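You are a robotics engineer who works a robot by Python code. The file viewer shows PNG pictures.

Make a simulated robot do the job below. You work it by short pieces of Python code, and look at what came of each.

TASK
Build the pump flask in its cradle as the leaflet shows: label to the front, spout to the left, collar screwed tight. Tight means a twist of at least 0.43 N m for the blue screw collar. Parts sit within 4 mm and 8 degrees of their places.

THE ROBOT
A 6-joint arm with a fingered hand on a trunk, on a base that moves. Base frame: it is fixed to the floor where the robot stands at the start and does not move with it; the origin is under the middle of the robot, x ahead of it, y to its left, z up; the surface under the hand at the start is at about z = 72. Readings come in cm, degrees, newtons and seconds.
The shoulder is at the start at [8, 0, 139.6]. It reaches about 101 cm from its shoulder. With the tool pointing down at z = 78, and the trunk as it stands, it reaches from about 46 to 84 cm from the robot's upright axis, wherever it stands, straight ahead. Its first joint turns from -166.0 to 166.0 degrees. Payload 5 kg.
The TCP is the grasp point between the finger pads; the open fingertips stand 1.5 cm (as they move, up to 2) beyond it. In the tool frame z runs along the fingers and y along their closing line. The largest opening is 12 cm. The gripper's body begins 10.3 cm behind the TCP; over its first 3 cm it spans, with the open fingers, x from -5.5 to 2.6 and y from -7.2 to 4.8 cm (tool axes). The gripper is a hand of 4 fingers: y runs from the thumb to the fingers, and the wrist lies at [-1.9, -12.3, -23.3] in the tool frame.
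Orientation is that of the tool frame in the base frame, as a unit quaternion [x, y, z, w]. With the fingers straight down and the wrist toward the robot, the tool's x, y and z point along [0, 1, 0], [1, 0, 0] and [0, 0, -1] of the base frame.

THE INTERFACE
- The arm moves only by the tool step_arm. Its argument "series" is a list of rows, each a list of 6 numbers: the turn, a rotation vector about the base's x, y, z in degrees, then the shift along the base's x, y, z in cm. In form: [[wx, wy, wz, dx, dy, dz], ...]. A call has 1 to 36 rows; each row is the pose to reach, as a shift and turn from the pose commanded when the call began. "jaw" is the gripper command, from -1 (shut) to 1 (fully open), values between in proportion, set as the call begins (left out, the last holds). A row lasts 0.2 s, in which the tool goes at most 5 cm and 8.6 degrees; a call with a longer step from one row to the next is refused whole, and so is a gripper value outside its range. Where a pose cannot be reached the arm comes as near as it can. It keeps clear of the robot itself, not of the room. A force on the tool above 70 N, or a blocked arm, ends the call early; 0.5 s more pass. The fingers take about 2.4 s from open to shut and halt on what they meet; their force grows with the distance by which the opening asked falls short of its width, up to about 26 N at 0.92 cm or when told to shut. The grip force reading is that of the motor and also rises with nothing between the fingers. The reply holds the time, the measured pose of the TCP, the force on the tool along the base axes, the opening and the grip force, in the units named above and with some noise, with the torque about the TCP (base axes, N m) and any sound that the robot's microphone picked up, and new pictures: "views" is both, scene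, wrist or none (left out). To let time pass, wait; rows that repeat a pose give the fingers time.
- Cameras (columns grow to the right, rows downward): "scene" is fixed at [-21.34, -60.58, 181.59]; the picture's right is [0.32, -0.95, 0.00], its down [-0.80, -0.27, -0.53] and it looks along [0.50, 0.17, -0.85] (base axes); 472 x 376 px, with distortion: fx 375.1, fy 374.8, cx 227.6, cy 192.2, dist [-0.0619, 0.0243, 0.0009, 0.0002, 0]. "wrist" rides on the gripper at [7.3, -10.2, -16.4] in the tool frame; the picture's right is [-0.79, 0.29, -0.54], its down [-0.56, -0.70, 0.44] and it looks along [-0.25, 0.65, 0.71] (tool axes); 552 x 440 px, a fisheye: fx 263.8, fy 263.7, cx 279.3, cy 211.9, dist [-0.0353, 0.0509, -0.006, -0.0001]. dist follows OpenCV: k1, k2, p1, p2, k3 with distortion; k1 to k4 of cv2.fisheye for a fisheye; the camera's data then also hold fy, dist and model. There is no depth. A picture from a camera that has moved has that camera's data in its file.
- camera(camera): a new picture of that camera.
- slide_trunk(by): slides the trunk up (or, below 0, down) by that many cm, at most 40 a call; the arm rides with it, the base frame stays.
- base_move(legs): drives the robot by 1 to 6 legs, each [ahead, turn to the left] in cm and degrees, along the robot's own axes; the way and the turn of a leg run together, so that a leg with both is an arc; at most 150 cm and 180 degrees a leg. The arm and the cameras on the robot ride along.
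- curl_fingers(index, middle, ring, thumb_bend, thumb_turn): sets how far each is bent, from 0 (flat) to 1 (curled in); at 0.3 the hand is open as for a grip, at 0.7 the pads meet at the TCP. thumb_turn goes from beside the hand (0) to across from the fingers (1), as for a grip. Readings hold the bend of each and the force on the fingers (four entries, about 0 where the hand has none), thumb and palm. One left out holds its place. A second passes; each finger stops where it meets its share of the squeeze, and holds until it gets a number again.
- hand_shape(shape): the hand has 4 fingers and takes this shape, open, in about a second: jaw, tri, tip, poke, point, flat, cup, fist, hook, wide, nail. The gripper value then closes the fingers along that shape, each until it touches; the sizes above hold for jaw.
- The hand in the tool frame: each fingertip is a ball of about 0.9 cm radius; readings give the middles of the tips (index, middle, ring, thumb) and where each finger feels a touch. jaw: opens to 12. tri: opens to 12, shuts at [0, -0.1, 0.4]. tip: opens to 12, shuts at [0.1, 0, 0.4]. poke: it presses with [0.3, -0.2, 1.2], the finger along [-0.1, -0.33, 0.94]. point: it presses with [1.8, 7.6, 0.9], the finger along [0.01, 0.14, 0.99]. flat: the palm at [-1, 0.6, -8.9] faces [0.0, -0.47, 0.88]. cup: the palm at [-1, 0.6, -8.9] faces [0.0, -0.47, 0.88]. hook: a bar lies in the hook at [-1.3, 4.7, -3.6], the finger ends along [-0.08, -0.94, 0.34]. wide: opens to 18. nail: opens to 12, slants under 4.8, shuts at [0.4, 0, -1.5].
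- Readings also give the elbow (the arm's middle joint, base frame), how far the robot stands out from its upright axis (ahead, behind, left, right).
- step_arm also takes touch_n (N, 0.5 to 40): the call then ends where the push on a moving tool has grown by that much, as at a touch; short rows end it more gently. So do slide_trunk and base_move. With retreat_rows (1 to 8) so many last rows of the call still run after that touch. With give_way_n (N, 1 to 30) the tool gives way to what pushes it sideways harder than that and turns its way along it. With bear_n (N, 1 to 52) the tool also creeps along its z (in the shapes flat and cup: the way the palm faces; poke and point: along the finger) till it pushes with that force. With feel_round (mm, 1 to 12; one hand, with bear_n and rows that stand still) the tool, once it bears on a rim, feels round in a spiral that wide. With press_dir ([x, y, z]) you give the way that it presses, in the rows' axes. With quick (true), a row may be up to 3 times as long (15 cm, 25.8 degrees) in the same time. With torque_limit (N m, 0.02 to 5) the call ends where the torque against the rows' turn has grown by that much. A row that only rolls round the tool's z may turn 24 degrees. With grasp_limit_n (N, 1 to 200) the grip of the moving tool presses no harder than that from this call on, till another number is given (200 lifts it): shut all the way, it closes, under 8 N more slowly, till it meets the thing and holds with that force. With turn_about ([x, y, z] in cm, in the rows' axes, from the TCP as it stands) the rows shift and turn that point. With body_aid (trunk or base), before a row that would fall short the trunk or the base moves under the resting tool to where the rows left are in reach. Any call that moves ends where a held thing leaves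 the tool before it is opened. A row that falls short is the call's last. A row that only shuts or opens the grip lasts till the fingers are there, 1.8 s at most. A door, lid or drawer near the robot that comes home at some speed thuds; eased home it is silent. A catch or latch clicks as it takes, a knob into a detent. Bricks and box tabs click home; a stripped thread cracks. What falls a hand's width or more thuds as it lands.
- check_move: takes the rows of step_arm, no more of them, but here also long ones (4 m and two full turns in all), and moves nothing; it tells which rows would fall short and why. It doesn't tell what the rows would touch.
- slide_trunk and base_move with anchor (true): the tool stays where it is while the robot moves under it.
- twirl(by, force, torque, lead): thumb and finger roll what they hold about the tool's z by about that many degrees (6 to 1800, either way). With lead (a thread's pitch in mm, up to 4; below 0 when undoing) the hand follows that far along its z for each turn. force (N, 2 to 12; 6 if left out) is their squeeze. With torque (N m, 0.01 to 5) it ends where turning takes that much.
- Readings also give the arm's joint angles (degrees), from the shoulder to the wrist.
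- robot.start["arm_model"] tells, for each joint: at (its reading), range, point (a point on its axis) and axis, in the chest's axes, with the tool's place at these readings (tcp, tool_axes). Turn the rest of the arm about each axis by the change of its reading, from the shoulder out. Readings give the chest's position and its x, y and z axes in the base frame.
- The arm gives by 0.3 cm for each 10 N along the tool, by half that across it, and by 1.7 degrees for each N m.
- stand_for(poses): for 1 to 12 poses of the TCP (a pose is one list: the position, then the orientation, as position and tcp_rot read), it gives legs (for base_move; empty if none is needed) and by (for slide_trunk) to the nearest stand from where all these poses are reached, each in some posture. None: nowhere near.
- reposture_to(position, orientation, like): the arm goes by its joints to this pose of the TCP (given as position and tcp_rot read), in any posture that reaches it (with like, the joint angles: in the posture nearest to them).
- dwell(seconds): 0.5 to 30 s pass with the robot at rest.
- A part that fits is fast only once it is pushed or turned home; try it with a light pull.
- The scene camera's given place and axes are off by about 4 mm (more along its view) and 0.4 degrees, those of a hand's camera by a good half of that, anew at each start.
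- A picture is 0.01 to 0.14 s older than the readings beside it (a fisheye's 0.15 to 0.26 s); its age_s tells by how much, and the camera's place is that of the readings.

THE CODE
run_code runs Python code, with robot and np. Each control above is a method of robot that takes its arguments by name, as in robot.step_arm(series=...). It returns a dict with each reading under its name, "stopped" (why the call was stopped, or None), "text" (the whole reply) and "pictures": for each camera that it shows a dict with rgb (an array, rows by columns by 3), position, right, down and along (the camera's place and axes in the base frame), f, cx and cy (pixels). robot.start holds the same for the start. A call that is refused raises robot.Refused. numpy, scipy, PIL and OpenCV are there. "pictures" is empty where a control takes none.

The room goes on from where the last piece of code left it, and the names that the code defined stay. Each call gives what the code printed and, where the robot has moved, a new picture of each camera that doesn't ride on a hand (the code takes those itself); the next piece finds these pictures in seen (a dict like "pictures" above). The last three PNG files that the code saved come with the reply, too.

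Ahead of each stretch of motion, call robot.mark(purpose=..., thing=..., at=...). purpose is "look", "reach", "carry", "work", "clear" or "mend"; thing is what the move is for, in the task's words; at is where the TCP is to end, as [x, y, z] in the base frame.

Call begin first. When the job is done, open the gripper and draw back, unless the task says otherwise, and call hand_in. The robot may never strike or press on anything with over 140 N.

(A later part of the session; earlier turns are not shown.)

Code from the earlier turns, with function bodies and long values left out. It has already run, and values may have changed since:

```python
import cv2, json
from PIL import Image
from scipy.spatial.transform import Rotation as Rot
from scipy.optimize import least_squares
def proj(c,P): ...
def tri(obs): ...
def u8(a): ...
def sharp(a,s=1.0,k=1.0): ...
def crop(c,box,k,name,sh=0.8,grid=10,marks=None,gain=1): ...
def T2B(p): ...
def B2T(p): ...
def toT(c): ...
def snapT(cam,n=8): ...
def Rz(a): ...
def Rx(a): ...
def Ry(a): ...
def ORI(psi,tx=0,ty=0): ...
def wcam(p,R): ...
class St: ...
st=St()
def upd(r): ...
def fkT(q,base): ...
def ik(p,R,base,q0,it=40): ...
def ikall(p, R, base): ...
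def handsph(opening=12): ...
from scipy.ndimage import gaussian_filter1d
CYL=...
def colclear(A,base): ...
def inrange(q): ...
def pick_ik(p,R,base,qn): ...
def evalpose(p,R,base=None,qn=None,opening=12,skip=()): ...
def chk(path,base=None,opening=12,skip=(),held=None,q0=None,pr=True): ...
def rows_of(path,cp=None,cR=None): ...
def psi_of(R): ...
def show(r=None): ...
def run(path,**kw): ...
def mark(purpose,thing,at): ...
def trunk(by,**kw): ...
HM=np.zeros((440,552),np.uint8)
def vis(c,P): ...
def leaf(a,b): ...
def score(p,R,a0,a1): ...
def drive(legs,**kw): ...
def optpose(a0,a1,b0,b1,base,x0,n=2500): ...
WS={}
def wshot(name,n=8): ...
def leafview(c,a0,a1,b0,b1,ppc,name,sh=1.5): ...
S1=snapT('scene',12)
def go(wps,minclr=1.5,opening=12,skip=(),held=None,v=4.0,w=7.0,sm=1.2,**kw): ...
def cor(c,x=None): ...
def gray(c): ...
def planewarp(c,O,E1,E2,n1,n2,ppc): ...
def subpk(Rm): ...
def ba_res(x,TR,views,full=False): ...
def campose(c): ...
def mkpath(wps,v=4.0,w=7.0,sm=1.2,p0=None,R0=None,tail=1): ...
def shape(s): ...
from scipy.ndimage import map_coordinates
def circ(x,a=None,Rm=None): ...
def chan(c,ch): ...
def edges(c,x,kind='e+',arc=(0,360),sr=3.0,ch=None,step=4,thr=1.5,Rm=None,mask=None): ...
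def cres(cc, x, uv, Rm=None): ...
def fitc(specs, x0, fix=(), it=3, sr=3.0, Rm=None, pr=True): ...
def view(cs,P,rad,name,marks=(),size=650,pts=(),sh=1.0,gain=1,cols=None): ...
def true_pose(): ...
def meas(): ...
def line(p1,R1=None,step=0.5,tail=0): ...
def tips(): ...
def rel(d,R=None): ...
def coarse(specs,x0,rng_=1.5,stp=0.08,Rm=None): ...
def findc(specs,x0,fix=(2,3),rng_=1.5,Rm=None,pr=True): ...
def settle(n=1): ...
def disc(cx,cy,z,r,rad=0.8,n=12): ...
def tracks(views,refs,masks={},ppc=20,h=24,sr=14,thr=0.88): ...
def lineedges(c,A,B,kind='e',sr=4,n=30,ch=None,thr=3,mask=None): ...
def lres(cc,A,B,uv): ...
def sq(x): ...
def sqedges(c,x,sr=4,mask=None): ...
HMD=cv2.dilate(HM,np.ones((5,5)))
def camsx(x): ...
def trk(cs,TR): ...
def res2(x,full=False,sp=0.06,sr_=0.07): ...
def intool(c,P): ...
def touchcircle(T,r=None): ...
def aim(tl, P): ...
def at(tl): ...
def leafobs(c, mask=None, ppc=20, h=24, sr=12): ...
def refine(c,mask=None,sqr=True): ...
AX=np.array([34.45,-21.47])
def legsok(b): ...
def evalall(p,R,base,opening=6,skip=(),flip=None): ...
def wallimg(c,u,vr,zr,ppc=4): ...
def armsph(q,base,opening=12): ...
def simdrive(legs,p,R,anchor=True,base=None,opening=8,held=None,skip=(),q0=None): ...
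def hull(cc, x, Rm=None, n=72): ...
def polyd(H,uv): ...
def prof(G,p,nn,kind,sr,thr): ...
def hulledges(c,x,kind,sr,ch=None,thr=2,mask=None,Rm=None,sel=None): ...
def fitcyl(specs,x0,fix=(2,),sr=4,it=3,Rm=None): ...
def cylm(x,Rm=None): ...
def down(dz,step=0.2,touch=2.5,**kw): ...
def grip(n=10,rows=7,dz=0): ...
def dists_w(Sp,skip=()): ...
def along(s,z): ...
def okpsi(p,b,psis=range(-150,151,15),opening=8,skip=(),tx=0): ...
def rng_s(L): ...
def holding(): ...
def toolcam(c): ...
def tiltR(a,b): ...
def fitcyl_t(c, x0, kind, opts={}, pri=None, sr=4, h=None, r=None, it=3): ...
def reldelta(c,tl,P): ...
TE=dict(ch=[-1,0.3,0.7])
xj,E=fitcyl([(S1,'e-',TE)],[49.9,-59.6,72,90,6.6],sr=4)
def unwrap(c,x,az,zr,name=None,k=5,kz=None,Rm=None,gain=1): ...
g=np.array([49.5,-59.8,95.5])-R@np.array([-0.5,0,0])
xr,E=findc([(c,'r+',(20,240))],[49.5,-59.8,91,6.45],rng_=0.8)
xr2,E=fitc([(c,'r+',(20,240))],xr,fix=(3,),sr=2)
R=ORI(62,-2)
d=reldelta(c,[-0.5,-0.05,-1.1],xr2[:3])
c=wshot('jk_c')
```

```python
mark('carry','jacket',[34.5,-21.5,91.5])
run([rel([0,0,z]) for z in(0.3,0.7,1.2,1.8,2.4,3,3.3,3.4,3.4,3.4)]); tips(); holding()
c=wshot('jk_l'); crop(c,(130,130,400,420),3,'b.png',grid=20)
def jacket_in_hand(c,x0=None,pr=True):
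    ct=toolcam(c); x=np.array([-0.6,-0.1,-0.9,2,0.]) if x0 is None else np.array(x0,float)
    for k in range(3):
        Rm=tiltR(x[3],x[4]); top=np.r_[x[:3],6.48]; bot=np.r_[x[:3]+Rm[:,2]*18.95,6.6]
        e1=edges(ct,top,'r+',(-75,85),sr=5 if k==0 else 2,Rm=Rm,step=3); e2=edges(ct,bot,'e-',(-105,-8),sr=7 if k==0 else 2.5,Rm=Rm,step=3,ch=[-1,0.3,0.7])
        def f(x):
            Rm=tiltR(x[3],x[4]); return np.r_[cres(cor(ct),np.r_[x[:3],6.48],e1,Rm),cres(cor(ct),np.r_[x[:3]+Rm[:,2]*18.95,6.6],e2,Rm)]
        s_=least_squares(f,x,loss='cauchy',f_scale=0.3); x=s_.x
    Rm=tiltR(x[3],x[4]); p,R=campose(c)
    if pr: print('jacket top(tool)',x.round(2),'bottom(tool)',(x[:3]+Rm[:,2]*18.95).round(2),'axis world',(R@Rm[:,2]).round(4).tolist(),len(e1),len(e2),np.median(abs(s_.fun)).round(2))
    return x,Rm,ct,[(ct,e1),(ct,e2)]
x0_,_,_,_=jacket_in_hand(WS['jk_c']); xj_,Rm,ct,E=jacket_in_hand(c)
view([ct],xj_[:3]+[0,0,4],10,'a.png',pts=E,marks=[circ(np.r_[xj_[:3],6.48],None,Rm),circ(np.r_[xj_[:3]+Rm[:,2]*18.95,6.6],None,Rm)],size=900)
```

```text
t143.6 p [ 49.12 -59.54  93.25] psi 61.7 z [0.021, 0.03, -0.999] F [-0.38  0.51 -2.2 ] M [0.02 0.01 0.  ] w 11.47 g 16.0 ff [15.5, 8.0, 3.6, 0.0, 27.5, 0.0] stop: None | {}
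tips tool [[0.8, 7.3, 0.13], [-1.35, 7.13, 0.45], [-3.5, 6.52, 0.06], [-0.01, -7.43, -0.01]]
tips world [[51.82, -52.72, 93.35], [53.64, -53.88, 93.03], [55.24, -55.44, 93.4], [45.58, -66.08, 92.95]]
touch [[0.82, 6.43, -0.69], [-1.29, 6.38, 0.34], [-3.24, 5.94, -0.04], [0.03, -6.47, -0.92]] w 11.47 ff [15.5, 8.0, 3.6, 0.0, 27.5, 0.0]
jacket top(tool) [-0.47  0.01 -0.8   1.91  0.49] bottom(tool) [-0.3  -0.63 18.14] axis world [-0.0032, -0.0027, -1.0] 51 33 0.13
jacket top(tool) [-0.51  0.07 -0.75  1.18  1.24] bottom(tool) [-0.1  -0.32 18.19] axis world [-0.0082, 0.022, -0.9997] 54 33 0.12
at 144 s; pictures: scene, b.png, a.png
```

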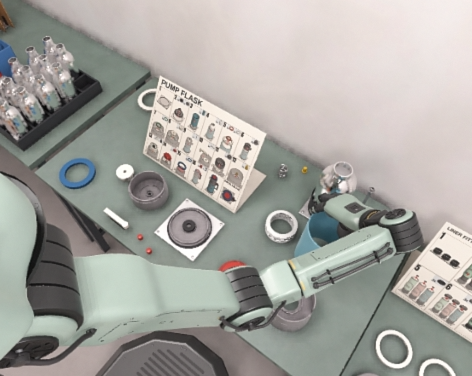

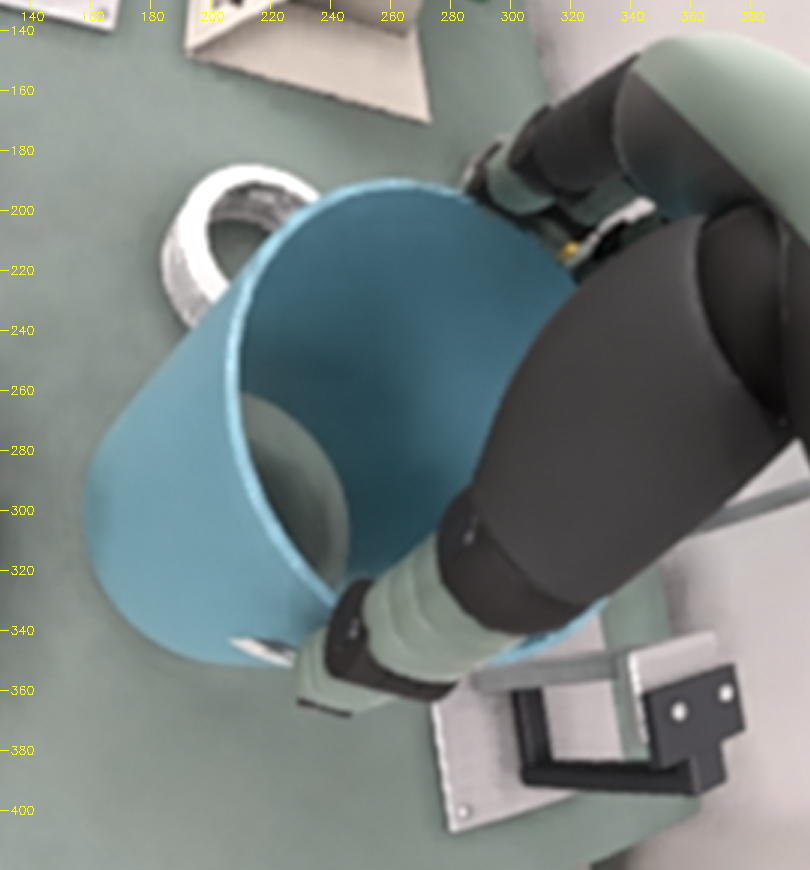

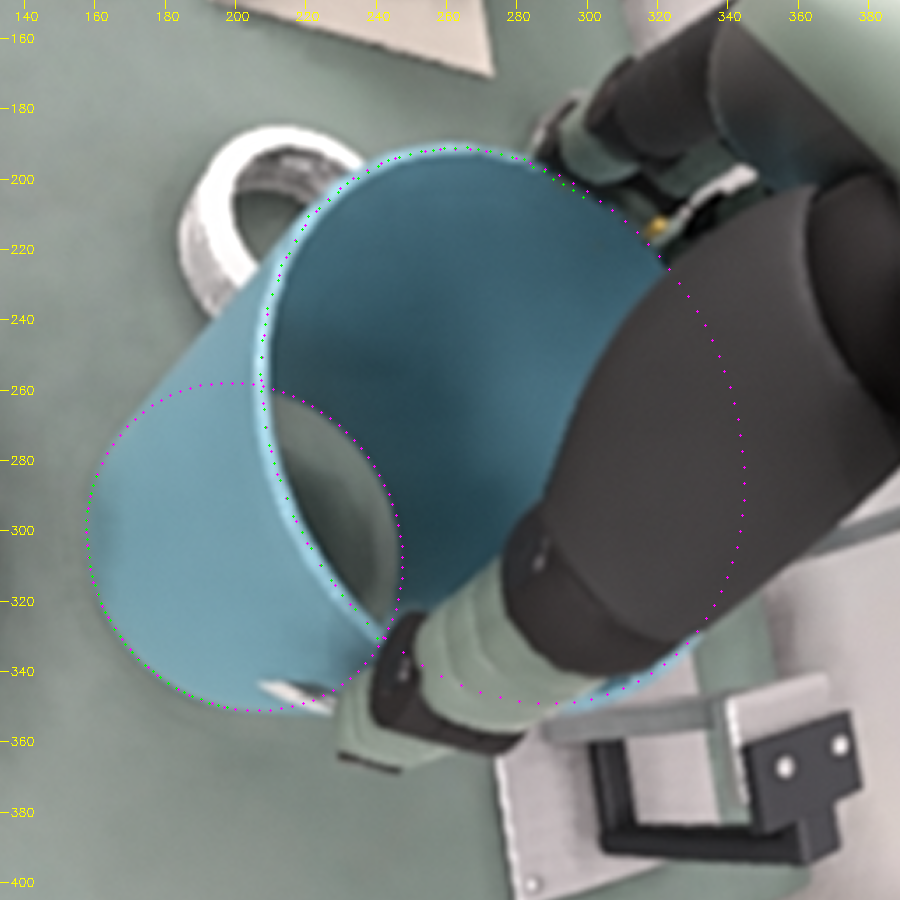

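```python
CYL.pop('jacket')
def upright(psi,Rm):
    R=ORI(psi)@Rm.T
    return Rz(psi-psi_of(R))@R
def tube_s(x,Rm,r,h,n=5):
    L=[]
    for t in np.linspace(0.8,h-0.8,n):
        for s_ in disc(0,0,t,r): L.append(np.r_[x[:3]+Rm@np.array(s_[:3]),s_[3]])
    return L
print('psi at grip',psi_of(campose(WS['jk_c'])[1]),psi_of(WS['jk_c']['R']),psi_of(st.cR))
R=upright(psi_of(st.cR)-90,Rm); tb=xj_[:3]+Rm[:,2]*18.95
g=np.r_[AX,76.7]-R@tb
go([([47.5,-56,97.2],upright(52,Rm)),([36.5,-27,97.2],upright(-16,Rm)),(g+[0,0,1.2],R),(g,R,1.5)],opening=13,held=tube_s(xj_,Rm,6.6,18.95),v=3,w=6,minclr=1.2); settle(); holding()
c=wshot('jk_p'); S5=snapT('scene',8); xj_,Rm,ct,E=jacket_in_hand(c,xj_)
crop(c,(100,170,350,420),4.5,'b.png',grid=20); crop(S5,(130,140,260,270),7,'a.png')
```

```text
psi at grip 61.74676821209307 61.69908969864627 62.0
rows 21 bad [] col 5.9 maxdq 10.8 qend [ -41.    3.    0.  115.  -37. -101.   56.] 
   [(('held', 'tape'), (1.8, 2)), (('held', 'flask'), (2.0, 20)), (('held', 'table'), (3.3, 0)), (('held', 'shoulder'), (3.3, 3)), (('held', 'button'), (3.8, 9))]
t148.1 p [ 34.57 -20.92  94.68] psi -27.9 z [0.008, -0.028, -1.0] F [-0.44  0.7  -2.3 ] M [ 0.01  0.03 -0.01] w 12.18 g 15.9 ff [21.3, 6.8, 2.8, 0.0, 31.0, 0.1] stop: None | {}
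touch [[0.9, 6.18, -0.36], [-1.24, 6.26, 0.4], [-3.2, 5.81, 0.01], [0.05, -6.68, -0.87]] w 12.18 ff [21.3, 6.9, 2.7, 0.1, 31.0, 0.0]
jacket top(tool) [-0.51 -0.18 -0.73  1.84 -1.31] bottom(tool) [-0.94 -0.79 18.2 ] axis world [-0.0303, -0.0347, -0.9989] 46 33 0.13
at 149 s; pictures: scene, b.png, a.png
```

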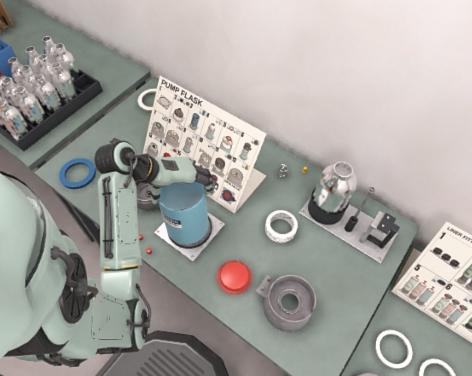

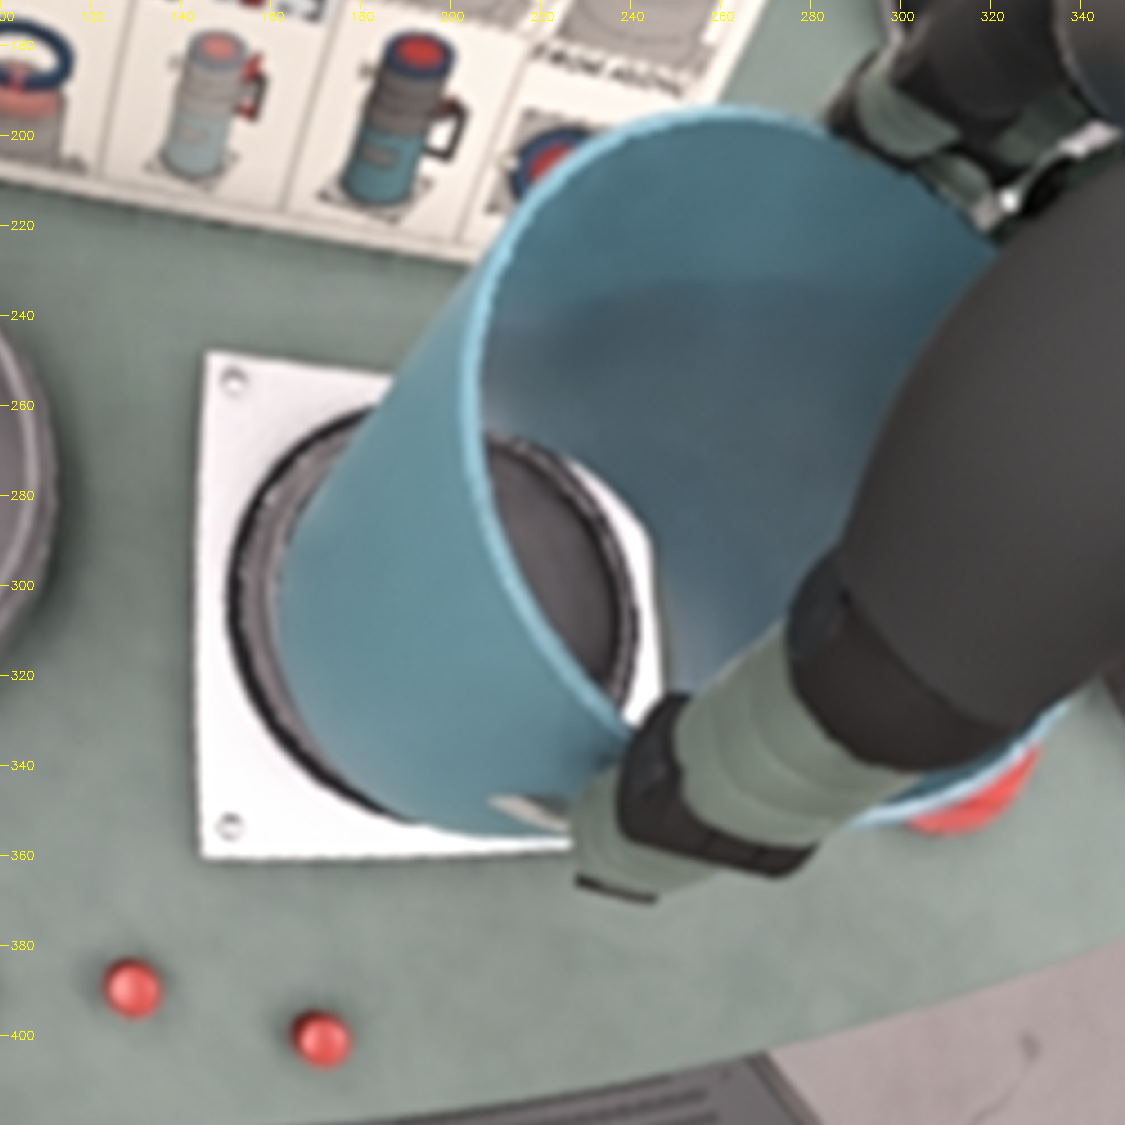

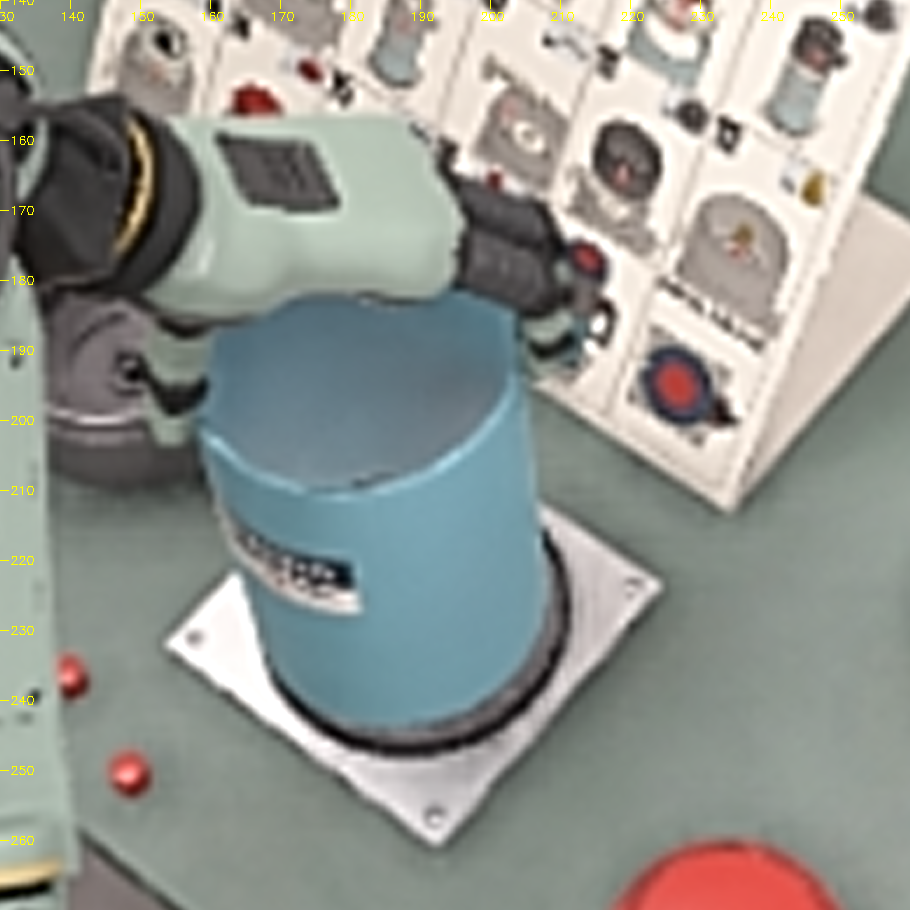

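```python
def cylmask(c,x,Rm=None,grow=7):
    m=HM.copy(); cv2.fillPoly(m,[hull(cor(c),x,Rm).astype(np.int32)],1); return cv2.dilate(m,np.ones((grow,grow)))
def jk_state(c,S,xj_):
    xj_,Rm,ct,E=jacket_in_hand(c,xj_); p,R=campose(c)
    top=p+R@xj_[:3]; Rw=R@Rm; bot=top+Rw[:,2]*18.95
    c2=refine(c,mask=cylmask(c,[top[0],top[1],top[2],top[2]+18.95,6.6],Rw)); p2,R2=campose(c2)
    top=p2+R2@xj_[:3]; Rw=R2@Rm; bot=top+Rw[:,2]*18.95; print('wrist: top',top,'bottom',bot)
    ax=-Rw[:,2]; Rv=Rot.align_vectors([ax],[[0,0,1]])[0].as_matrix()
    fitc([(S,'e-',(175,290),TE)],np.r_[bot,6.6],fix=(2,3),sr=2.5,Rm=Rv); fitc([(S,'r+',(175,290))],np.r_[top,6.48],fix=(2,3),sr=2.5,Rm=Rv)
    return xj_,Rm,top,bot,c2,Rv
xj_,Rm,top,bot,c2,Rv=jk_state(WS['jk_p'],S5,xj_)
lab=bot+(top-bot)*11.3/18.95
def label_az(c,lab,Rv,az):
    a=np.arange(az[0],az[1],0.25); G=chan(c,[1,0,0]); o=[]
    for dz in(-1.2,-0.8,-0.4):
        P=circ(np.r_[lab+Rv[:,2]*dz,6.6],a,Rv); uv=proj(cor(c),P); o.append(map_coordinates(G,[uv[:,1],uv[:,0]],order=3))
    f=gaussian_filter1d(np.mean(o,0),4,order=1); return a[f.argmax()],a[f.argmin()]
print('label',label_az(c2,lab,Rv,(130,160))[0],label_az(S5,lab,Rv,(195,235))[1])
unwrap(S5,[lab[0],lab[1],6.6],(150,250),(82,95),'a.png',k=6)
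```

```text
jacket top(tool) [-0.52 -0.16 -0.67  1.89 -1.3 ] bottom(tool) [-0.95 -0.78 18.27] axis world [-0.0309, -0.0342, -0.9989] 48 33 0.13
refine n 123 [11, 0, 15, 30] shift [ 0.03  0.02 -0.08] rot [ 0.01 -0.07  0.07] rms 0.46
wrist: top [ 34.07 -21.2   95.39] bottom [ 33.47 -21.88  76.46]
circle [33.55, -21.797, 76.463, 6.6] [(29, 0.02)]
circle [34.198, -21.092, 95.391, 6.48] [(29, 0.13)]
label 145.75 215.5
at 149 s; pictures: a.png
```

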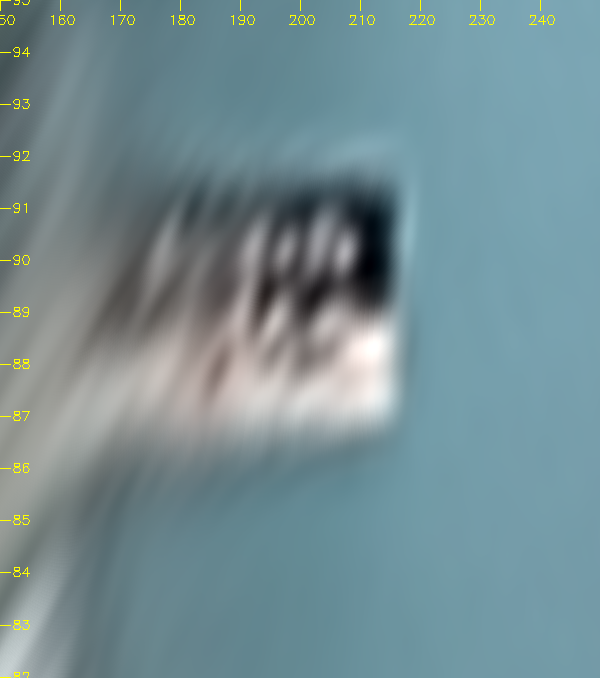

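```python
AX=np.array([34.47,-21.47])
def place_cmd(c2,tl,Rcorr,P):
    # command that turns the tool by Rcorr and brings tool point tl (as seen in c2) to P
    p2,R2=campose(c2); tl=np.asarray(tl,float); now=p2+R2@tl
    pn=np.asarray(P,float)-Rcorr@R2@tl
    return (st.cp+(pn-p2),Rcorr@st.cR)
tb=xj_[:3]+Rm[:,2]*18.95
run(mkpath([place_cmd(c2,tb,Rv.T,np.r_[AX-0.03,75.2])],v=1.0,w=2,sm=0.8,tail=3)); holding()
c=wshot('jk_p2'); S6=snapT('scene',8); xj_,Rm,top,bot,c2,Rv=jk_state(c,S6,xj_)
crop(c,(130,240,270,380),7,'b.png',grid=20)
```

```text
t150.1 p [ 35.01 -21.12  93.66] psi -28.0 z [0.033, 0.004, -0.999] F [ 0.38 -0.19 -2.4 ] M [ 0.03 -0.01  0.01] w 12.14 g 16.2 ff [21.5, 7.4, 2.8, 0.0, 31.4, 0.0] stop: None | {}
touch [[0.83, 6.2, -0.35], [-1.22, 6.26, 0.54], [-3.16, 5.84, -0.05], [0.04, -6.71, -0.78]] w 12.14 ff [21.5, 7.4, 2.8, 0.0, 31.4, 0.0]
jacket top(tool) [-0.52 -0.09 -0.57  1.87 -1.31] bottom(tool) [-0.96 -0.71 18.37] axis world [-0.0036, -0.0009, -1.0] 51 33 0.13
refine n 120 [8, 0, 20, 30] shift [-0.08  0.01 -0.05] rot [ 0.04 -0.18  0.05] rms 0.44
wrist: top [ 34.58 -21.52  94.11] bottom [ 34.5  -21.6   75.16]
circle [34.568, -21.462, 75.156, 6.6] [(29, 0.01)]
circle [34.668, -21.302, 94.106, 6.48] [(29, 0.24)]
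at 150 s; pictures: scene, b.png
```

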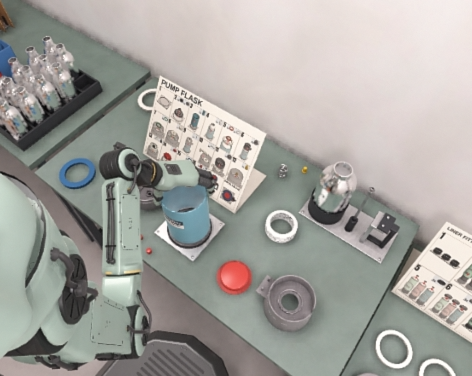

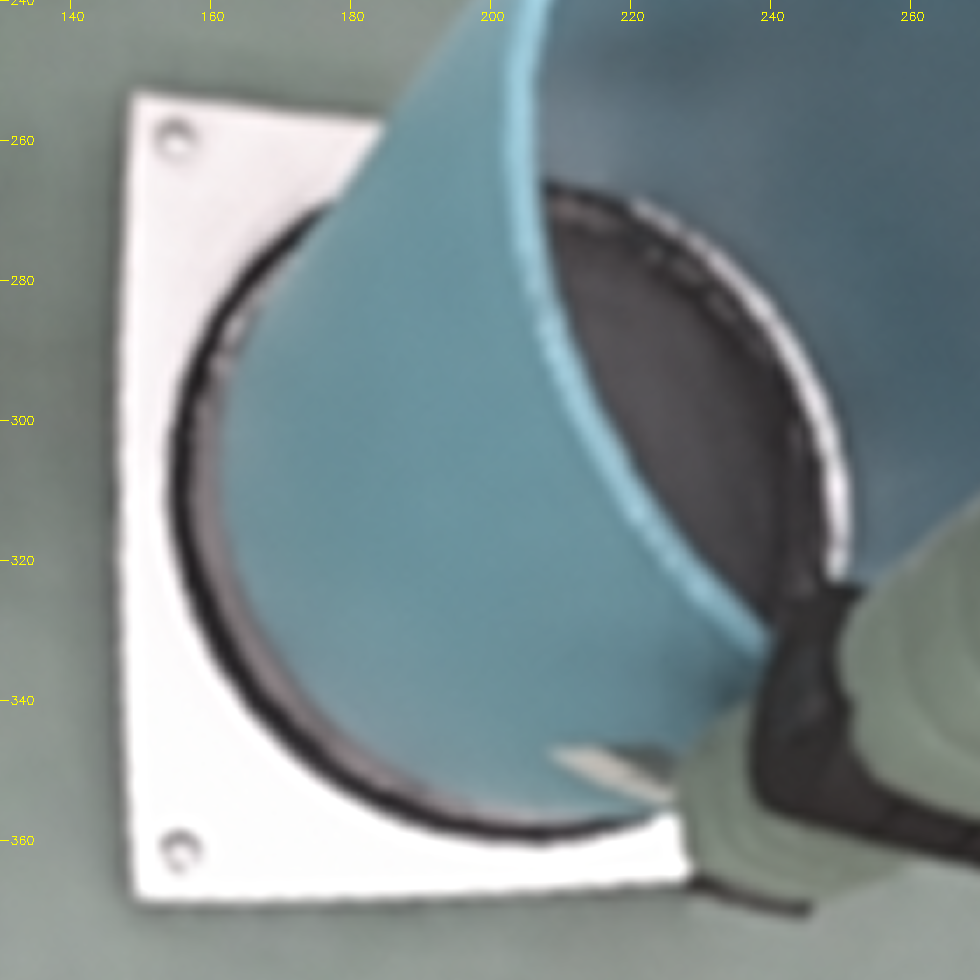

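```python
tb=xj_[:3]+Rm[:,2]*18.95; z0=at(tb)[2]
p0=st.cp+[-0.05,0.08,0]
run([(p0-[0,0,0.2*i],st.cR) for i in range(1,11)],touch_n=6); holding(); print('bottom z',bot[2]+at(tb)[2]-z0)
c=wshot('jk_p3'); S7=snapT('scene',8); xj_,Rm,top,bot,c2,Rv=jk_state(c,S7,xj_)
```

```text
t152.7 p [ 34.83 -21.07  92.07] psi -28.0 z [0.035, 0.006, -0.999] F [ 0.03 -0.1  -1.9 ] M [ 0.02 -0.04  0.02] w 12.14 g 15.7 ff [21.5, 7.4, 3.1, 0.0, 31.2, 0.0] stop: stopped in row 10: the force on the tool changed by as much as was asked; the commanded pose now lies on the row's line, as far along as the tool got | {}
touch [[0.76, 6.15, -0.33], [-1.29, 6.31, 0.48], [-3.24, 5.78, 0.03], [0.0, -6.67, -0.82]] w 12.14 ff [21.5, 7.4, 3.1, 0.0, 31.2, 0.0]
bottom z 73.6276596813666
jacket top(tool) [-0.52 -0.1  -0.6   1.78 -1.14] bottom(tool) [-0.9  -0.69 18.34] axis world [-0.0002, -0.0, -1.0] 47 33 0.13
refine n 122 [8, 0, 19, 30] shift [-0.01 -0.03 -0.03] rot [ 0.09 -0.12 -0.01] rms 0.51
wrist: top [ 34.48 -21.56  92.67] bottom [ 34.45 -21.59  73.72]
circle [34.555, -21.42, 73.723, 6.6] [(29, 0.01)]
circle [34.479, -21.378, 92.673, 6.48] [(29, 0.12)]
at 153 s; pictures: scene
```

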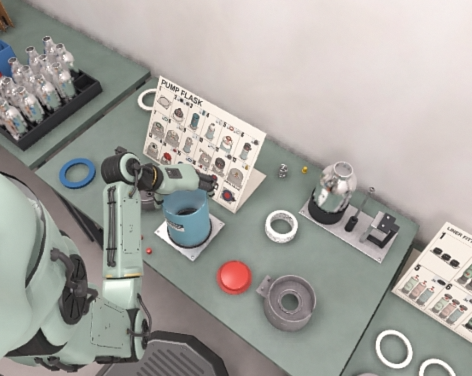

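```python
mark('work','jacket',st.p)
z0=st.p[2]; run([rel([0,0,0])]*4,bear_n=12); print(st.p[2]-z0,st.r.get('mean force'))
mark('clear','jacket',st.p+[0,0,7])
run([rel([0,0,0.1])]*2,jaw=0.7)
run(mkpath([rel([0,0,5])],v=2.5,tail=3))
c=wshot('jk_done'); S8=snapT('scene',8); c2=refine(c,mask=cylmask(c,[AX[0],AX[1],73.7,92.7,6.6]))
xr,E=findc([(c2,'r+',(-40,170))],[AX[0],AX[1],92.65,6.48],rng_=0.6); fitc([(c2,'r+',(-40,170)),(S8,'r+',(150,330))],xr,sr=2); fitc([(S8,'r+',(150,330))],xr,fix=(2,3),sr=2)
lab=np.r_[AX,85.0]; print('label',label_az(c2,lab,np.eye(3),(130,160))[0],label_az(S8,lab,np.eye(3),(195,235))[1])
a=view([WS['over2'],WS['jk_h'],S8,WS['L2b']],[67.3,-52.6,88],11,'a.png',size=700)
```

```text
t153.6 p [ 34.81 -21.2   91.96] psi -28.0 z [0.039, 0.007, -0.999] F [-0.89 -0.82 10.6 ] M [ 0.07  0.07 -0.02] w 12.14 g 15.8 ff [23.1, 7.4, 3.2, 0.0, 33.4, 0.0] stop: None | {}
-0.10999999999999943 [-1.0, 0.39, 7.48]
t154.5 p [ 34.97 -21.23  91.65] psi -28.0 z [0.04, 0.002, -0.999] F [-0.63  0.    1.1 ] M [-0.01 -0.06 -0.02] w 12.55 g 0.0 ff [1.1, 0.1, 0.0, 0.1, 0.5, 0.0] stop: None | {}
t156.4 p [ 35.01 -21.22  96.59] psi -28.0 z [0.034, 0.003, -0.999] F [0.64 0.63 0.3 ] M [ 0.03 -0.01 -0.03] w 15.11 g 0.0 ff [0.0, 0.0, 0.0, 0.0, 0.0, 0.1] stop: None | {}
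refine n 123 [8, 0, 23, 30] shift [-0.03  0.08  0.02] rot [-0.02 -0.08  0.01] rms 0.47
circle [34.487, -21.594, 92.65, 6.48] [(49, 0.12)]
circle [34.458, -21.522, 92.764, 6.438] [(49, 0.13), (44, 0.12)]
circle [34.555, -21.442, 92.65, 6.48] [(44, 0.12)]
label 147.0 216.5
at 156 s; pictures: scene, a.png
```

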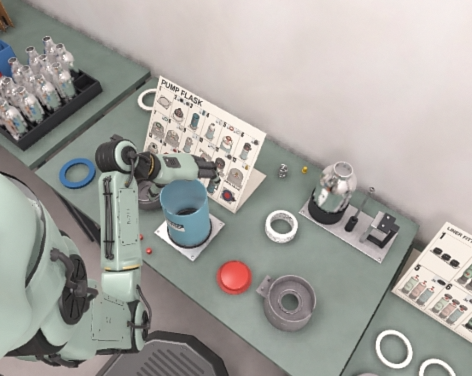

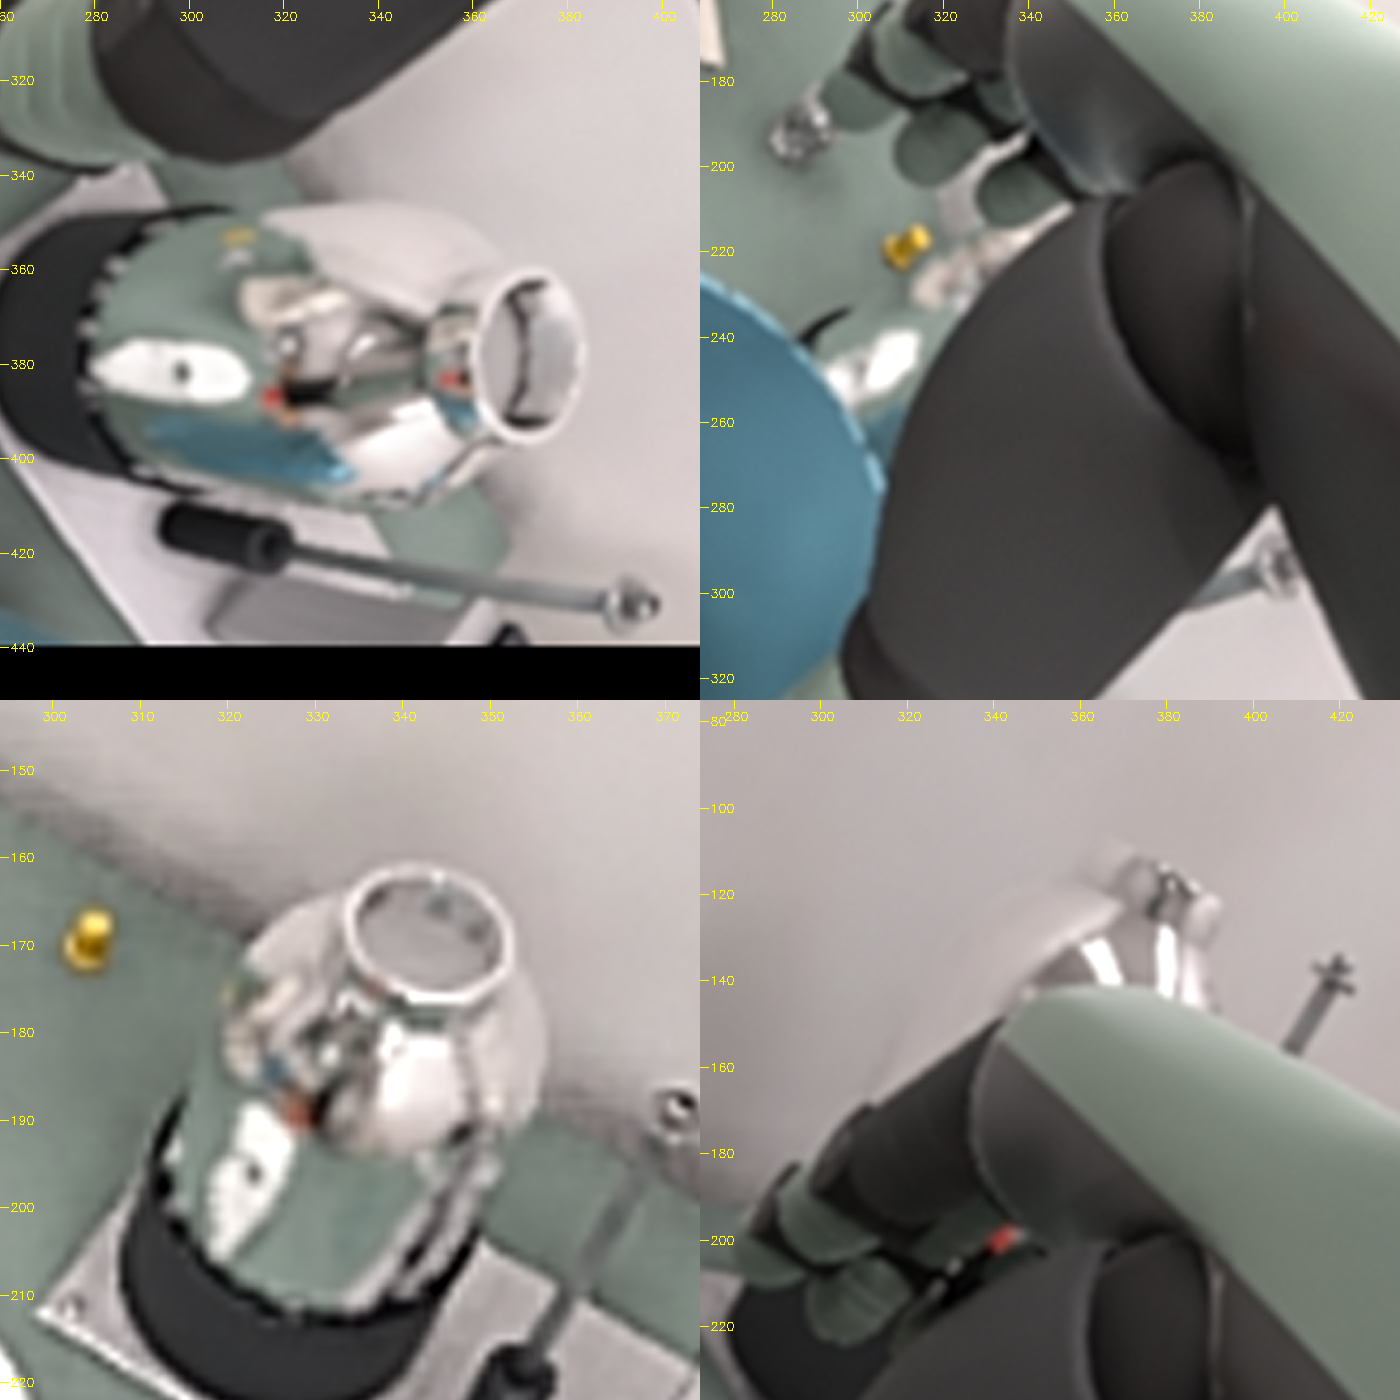

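```python
CYL['flask']=[34.47,-21.5,6.7,92.8]
P,e=tri([(cor(WS['over2']),(372,378.5)),(cor(S8),(343,168.7))]); print(P,e)
xl,E=fitc([(WS['over2'],'r+',(0,360)),(S8,'r+',(0,360))],np.r_[P,2.45],sr=2.5)
xh,E2_=fitc([(S8,'e+',(110,240)),(WS['over2'],'e+',(90,200))],[xl[0],xl[1],72.6,5.9],fix=(0,1),sr=3)
print(tri([(cor(WS['over2']),(396,431.5)),(cor(S8),(371.7,188.7)),(cor(WS['L2b']),(419,136))]))
view([WS['over2'],S8,WS['L2b']],np.r_[xl[:2],88],12,'a.png',size=700,marks=[circ(xl),circ([xl[0],xl[1],xl[2]-2,2.65]),circ([xl[0],xl[1],xl[2]-8,5.5]),circ(xh)])
```

```text
[ 67.6  -53.07  95.24] [0.53, 0.27]
circle [67.636, -53.047, 95.243, 2.58] [(90, 0.24), (90, 0.24)]
circle [67.636, -53.047, 72.214, 5.965] [(33, 0.13), (28, 0.13)]
(array([ 65.58, -62.6 ,  96.39]), [0.95, 0.16, 0.93])
at 156 s; pictures: a.png
```

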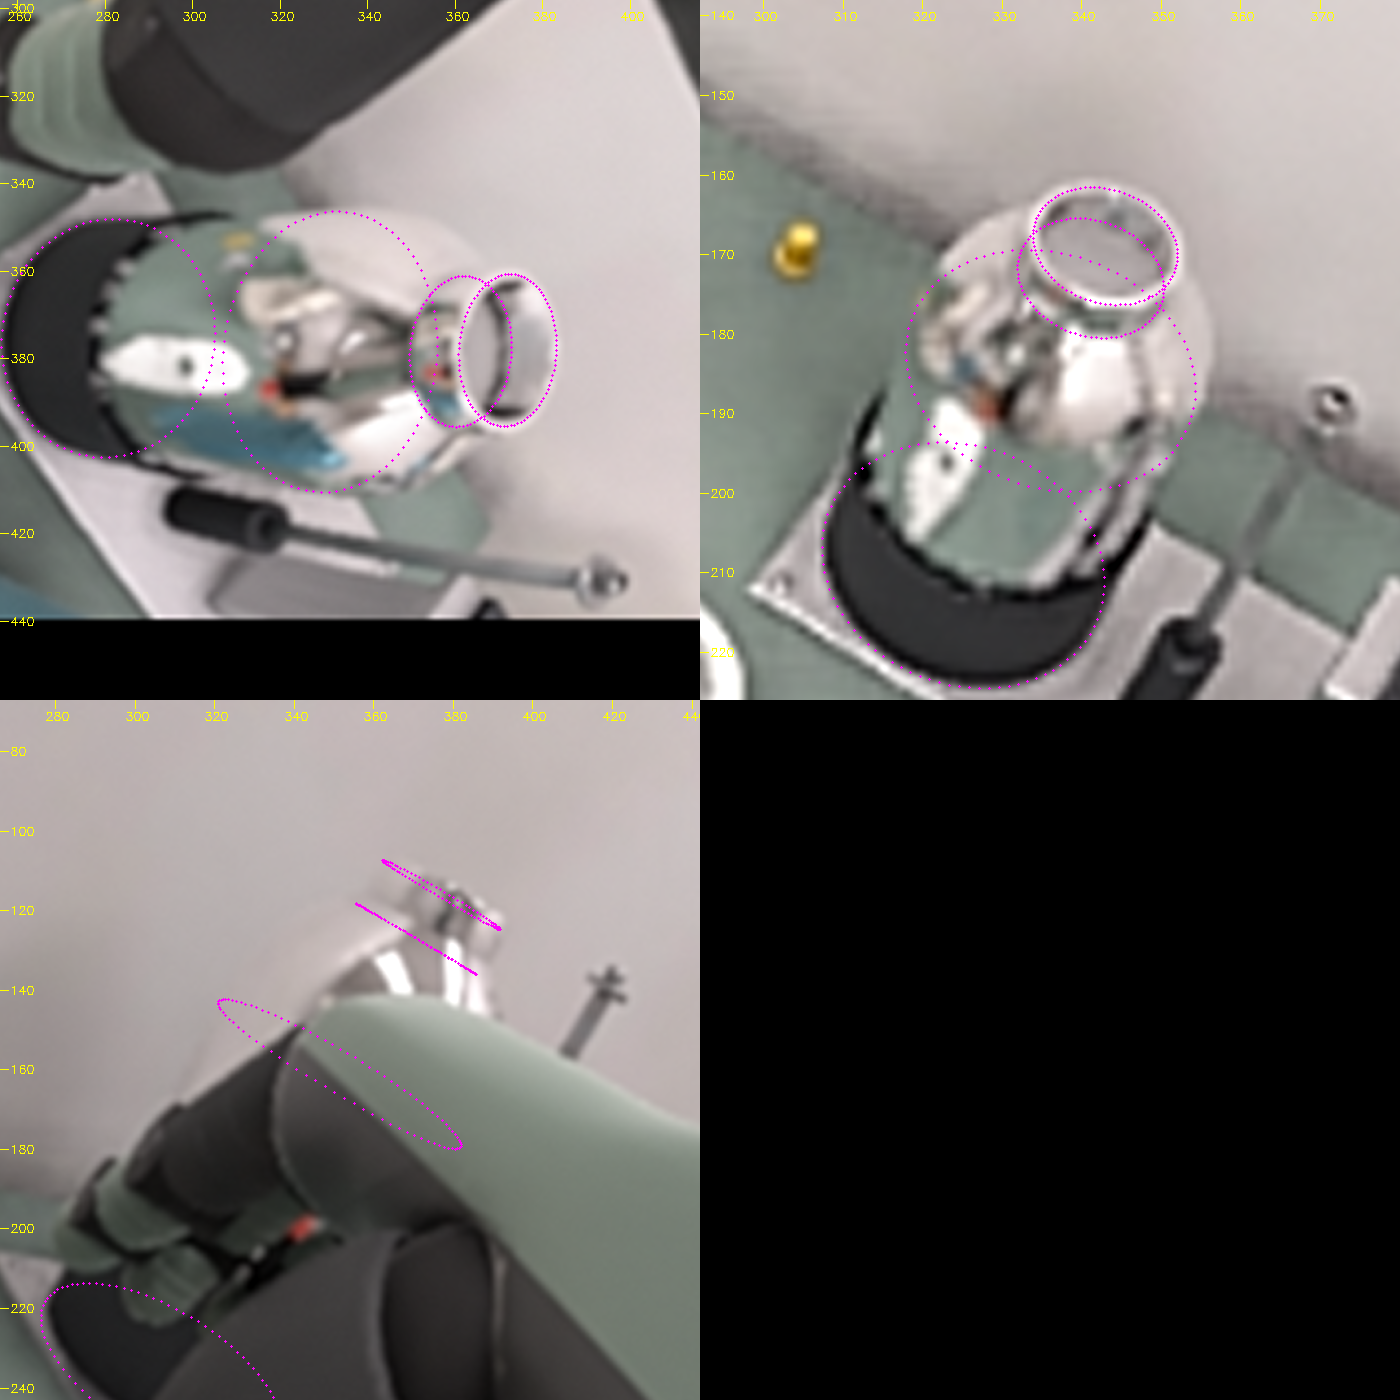

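```python
CYL.update(liner=[67.64,-53.05,5.9,90],neck=[67.64,-53.05,2.8,95.3],tube=[66.2,-62.6,1.8,96.8])
b=st.base.copy(); b[3]=156
for ps in(0,15,30,45,60,75): print(ps,evalall(np.array([34.5,-21.5,116]),ORI(ps),b,6)[:1],evalall(np.array([34.5,-21.5,96]),ORI(ps),b,6)[:1])
for ps in(-15,0,15): print(ps,evalall(np.array([67.6,-53,94.5]),ORI(ps),st.base,8)[:1])
```

```text
0 [{'q': array([ -32.,    6.,    0.,  134.,  -20., -106.,   21.]), 'arm': 29.0, 'ak': 'flask', 'hand': 21.8, 'hk': 'flask', 'col': 6.4, 'jm': 9}] [{'q': array([-32.,  -7.,   0., 110., -20., -72.,  33.]), 'arm': 23.0, 'ak': 'flask', 'hand': 1.8, 'hk': 'flask', 'col': 5.3, 'jm': 37}]
15 [{'q': array([ -27.,    5.,    0.,  135.,   -7., -103.,    8.]), 'arm': 29.4, 'ak': 'flask', 'hand': 21.8, 'hk': 'flask', 'col': 6.3, 'jm': 12}] [{'q': array([-27.,  -8.,   0., 111.,  -8., -67.,  13.]), 'arm': 23.2, 'ak': 'flask', 'hand': 1.8, 'hk': 'flask', 'col': 4.9, 'jm': 36}]
30 [{'q': array([ -21.,    5.,    0.,  134.,    5., -103.,   -6.]), 'arm': 29.2, 'ak': 'flask', 'hand': 21.8, 'hk': 'flask', 'col': 6.4, 'jm': 12}] [{'q': array([-21.,  -7.,   0., 111.,   6., -67.,  -9.]), 'arm': 23.2, 'ak': 'flask', 'hand': 1.8, 'hk': 'flask', 'col': 5.5, 'jm': 36}]
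45 [{'q': array([ -16.,    7.,    0.,  132.,   17., -105.,  -19.]), 'arm': 28.6, 'ak': 'flask', 'hand': 21.8, 'hk': 'flask', 'col': 6.6, 'jm': 10}] [{'q': array([-16.,  -5.,   0., 109.,  18., -71., -30.]), 'arm': 23.1, 'ak': 'flask', 'hand': 1.8, 'hk': 'flask', 'col': 5.7, 'jm': 38}]
60 [{'q': array([ -13.,   10.,    0.,  128.,   28., -109.,  -31.]), 'arm': 27.8, 'ak': 'flask', 'hand': 21.8, 'hk': 'flask', 'col': 6.8, 'jm': 6}] [{'q': array([-13.,  -2.,   0., 105.,  27., -78., -47.]), 'arm': 22.9, 'ak': 'flask', 'hand': 1.8, 'hk': 'flask', 'col': 5.9, 'jm': 37}]
75 [{'q': array([ -11.,   14.,    0.,  123.,   36., -114.,  -43.]), 'arm': 27.0, 'ak': 'flask', 'hand': 21.8, 'hk': 'flask', 'col': 7.0, 'jm': 1}] [{'q': array([-11.,   2.,   0., 101.,  33., -86., -62.]), 'arm': 22.5, 'ak': 'flask', 'hand': 1.8, 'hk': 'flask', 'col': 6.2, 'jm': 29}]
-15 [{'q': array([ 10.,  37.,   0.,  63.,  -3., -63.,   6.]), 'arm': 20.6, 'ak': 'neck', 'hand': 1.1, 'hk': 'neck', 'col': 8.4, 'jm': 52}]
0 [{'q': array([ 13.,  38.,   0.,  60.,   9., -63., -14.]), 'arm': 19.7, 'ak': 'tube', 'hand': 1.1, 'hk': 'neck', 'col': 8.4, 'jm': 52}]
15 [{'q': array([ 15.,  42.,   0.,  54.,  20., -64., -34.]), 'arm': 18.6, 'ak': 'tube', 'hand': 1.1, 'hk': 'neck', 'col': 8.6, 'jm': 51}]
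at 156 s; pictures: none, as the robot has not moved
```

```python
R=ORI(0,-1); g=np.array([67.64,-53.05,99.5])
mark('reach','glass liner',[67.64,-53.05,94.6])
shape('tri')
go([([44,-34,101.5],ORI(-18,-1)),([63,-50,102],R),(g,R,2.5)],opening=10,jaw=0.27); settle()
c=wshot('ln_h'); crop(c,(100,130,420,440),3.5,'a.png',grid=20)
xl2,E=findc([(c,'r+',(0,360),dict(mask=HMD))],xl,rng_=0.6); xl3,E=fitc([(c,'r+',(0,360),dict(mask=HMD)),(S8,'r+',(0,360)),(WS['over2'],'r+',(0,360))],xl2,sr=2)
view([c],xl2[:3],5,'b.png',marks=[circ(xl2)],pts=E,size=700)
```

```text
t157.3 p [ 35.02 -21.21  96.58] psi -28.0 z [0.034, 0.003, -0.999] F [-0.03 -0.22  0.3 ] M [ 0.02 -0.02 -0.03] w 11.29 g 0.0 ff [0.1, 0.0, 0.1, 0.1, 0.1, 0.1] stop: None | {}
[[1.1, 6.82, 0.38], [-1.04, 6.87, 0.35], [-3.29, -0.78, -5.8], [0.04, -6.99, 0.19]] [0.31, 0.3, 0.92, 0.34, 0.98]
rows 18 bad [] col 6.1 maxdq 7.2 qend [ 13.  39.   0.  68.   8. -70. -13.] 
   [(('hand', 'flask'), (3.0, 0)), (('hand', 'neck'), (4.0, 17)), (('hand', 'wall'), (6.9, 17)), (('hand', 'tube'), (6.9, 14)), (('hand', 'liner'), (8.2, 16))]
t161.3 p [ 67.72 -53.06  99.  ] psi -0.2 z [0.018, -0.003, -1.0] F [-0.15  0.79  0.4 ] M [0.01 0.01 0.03] w 7.56 g 0.1 ff [0.0, 0.0, 0.0, 0.1, 0.1, 0.0] stop: None | {}
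circle [67.907, -53.002, 95.243, 2.58] [(62, 0.39)]
circle [67.614, -53.027, 95.269, 2.602] [(39, 0.67), (90, 0.19), (89, 0.28)]
at 162 s; pictures: scene, a.png, b.png
```

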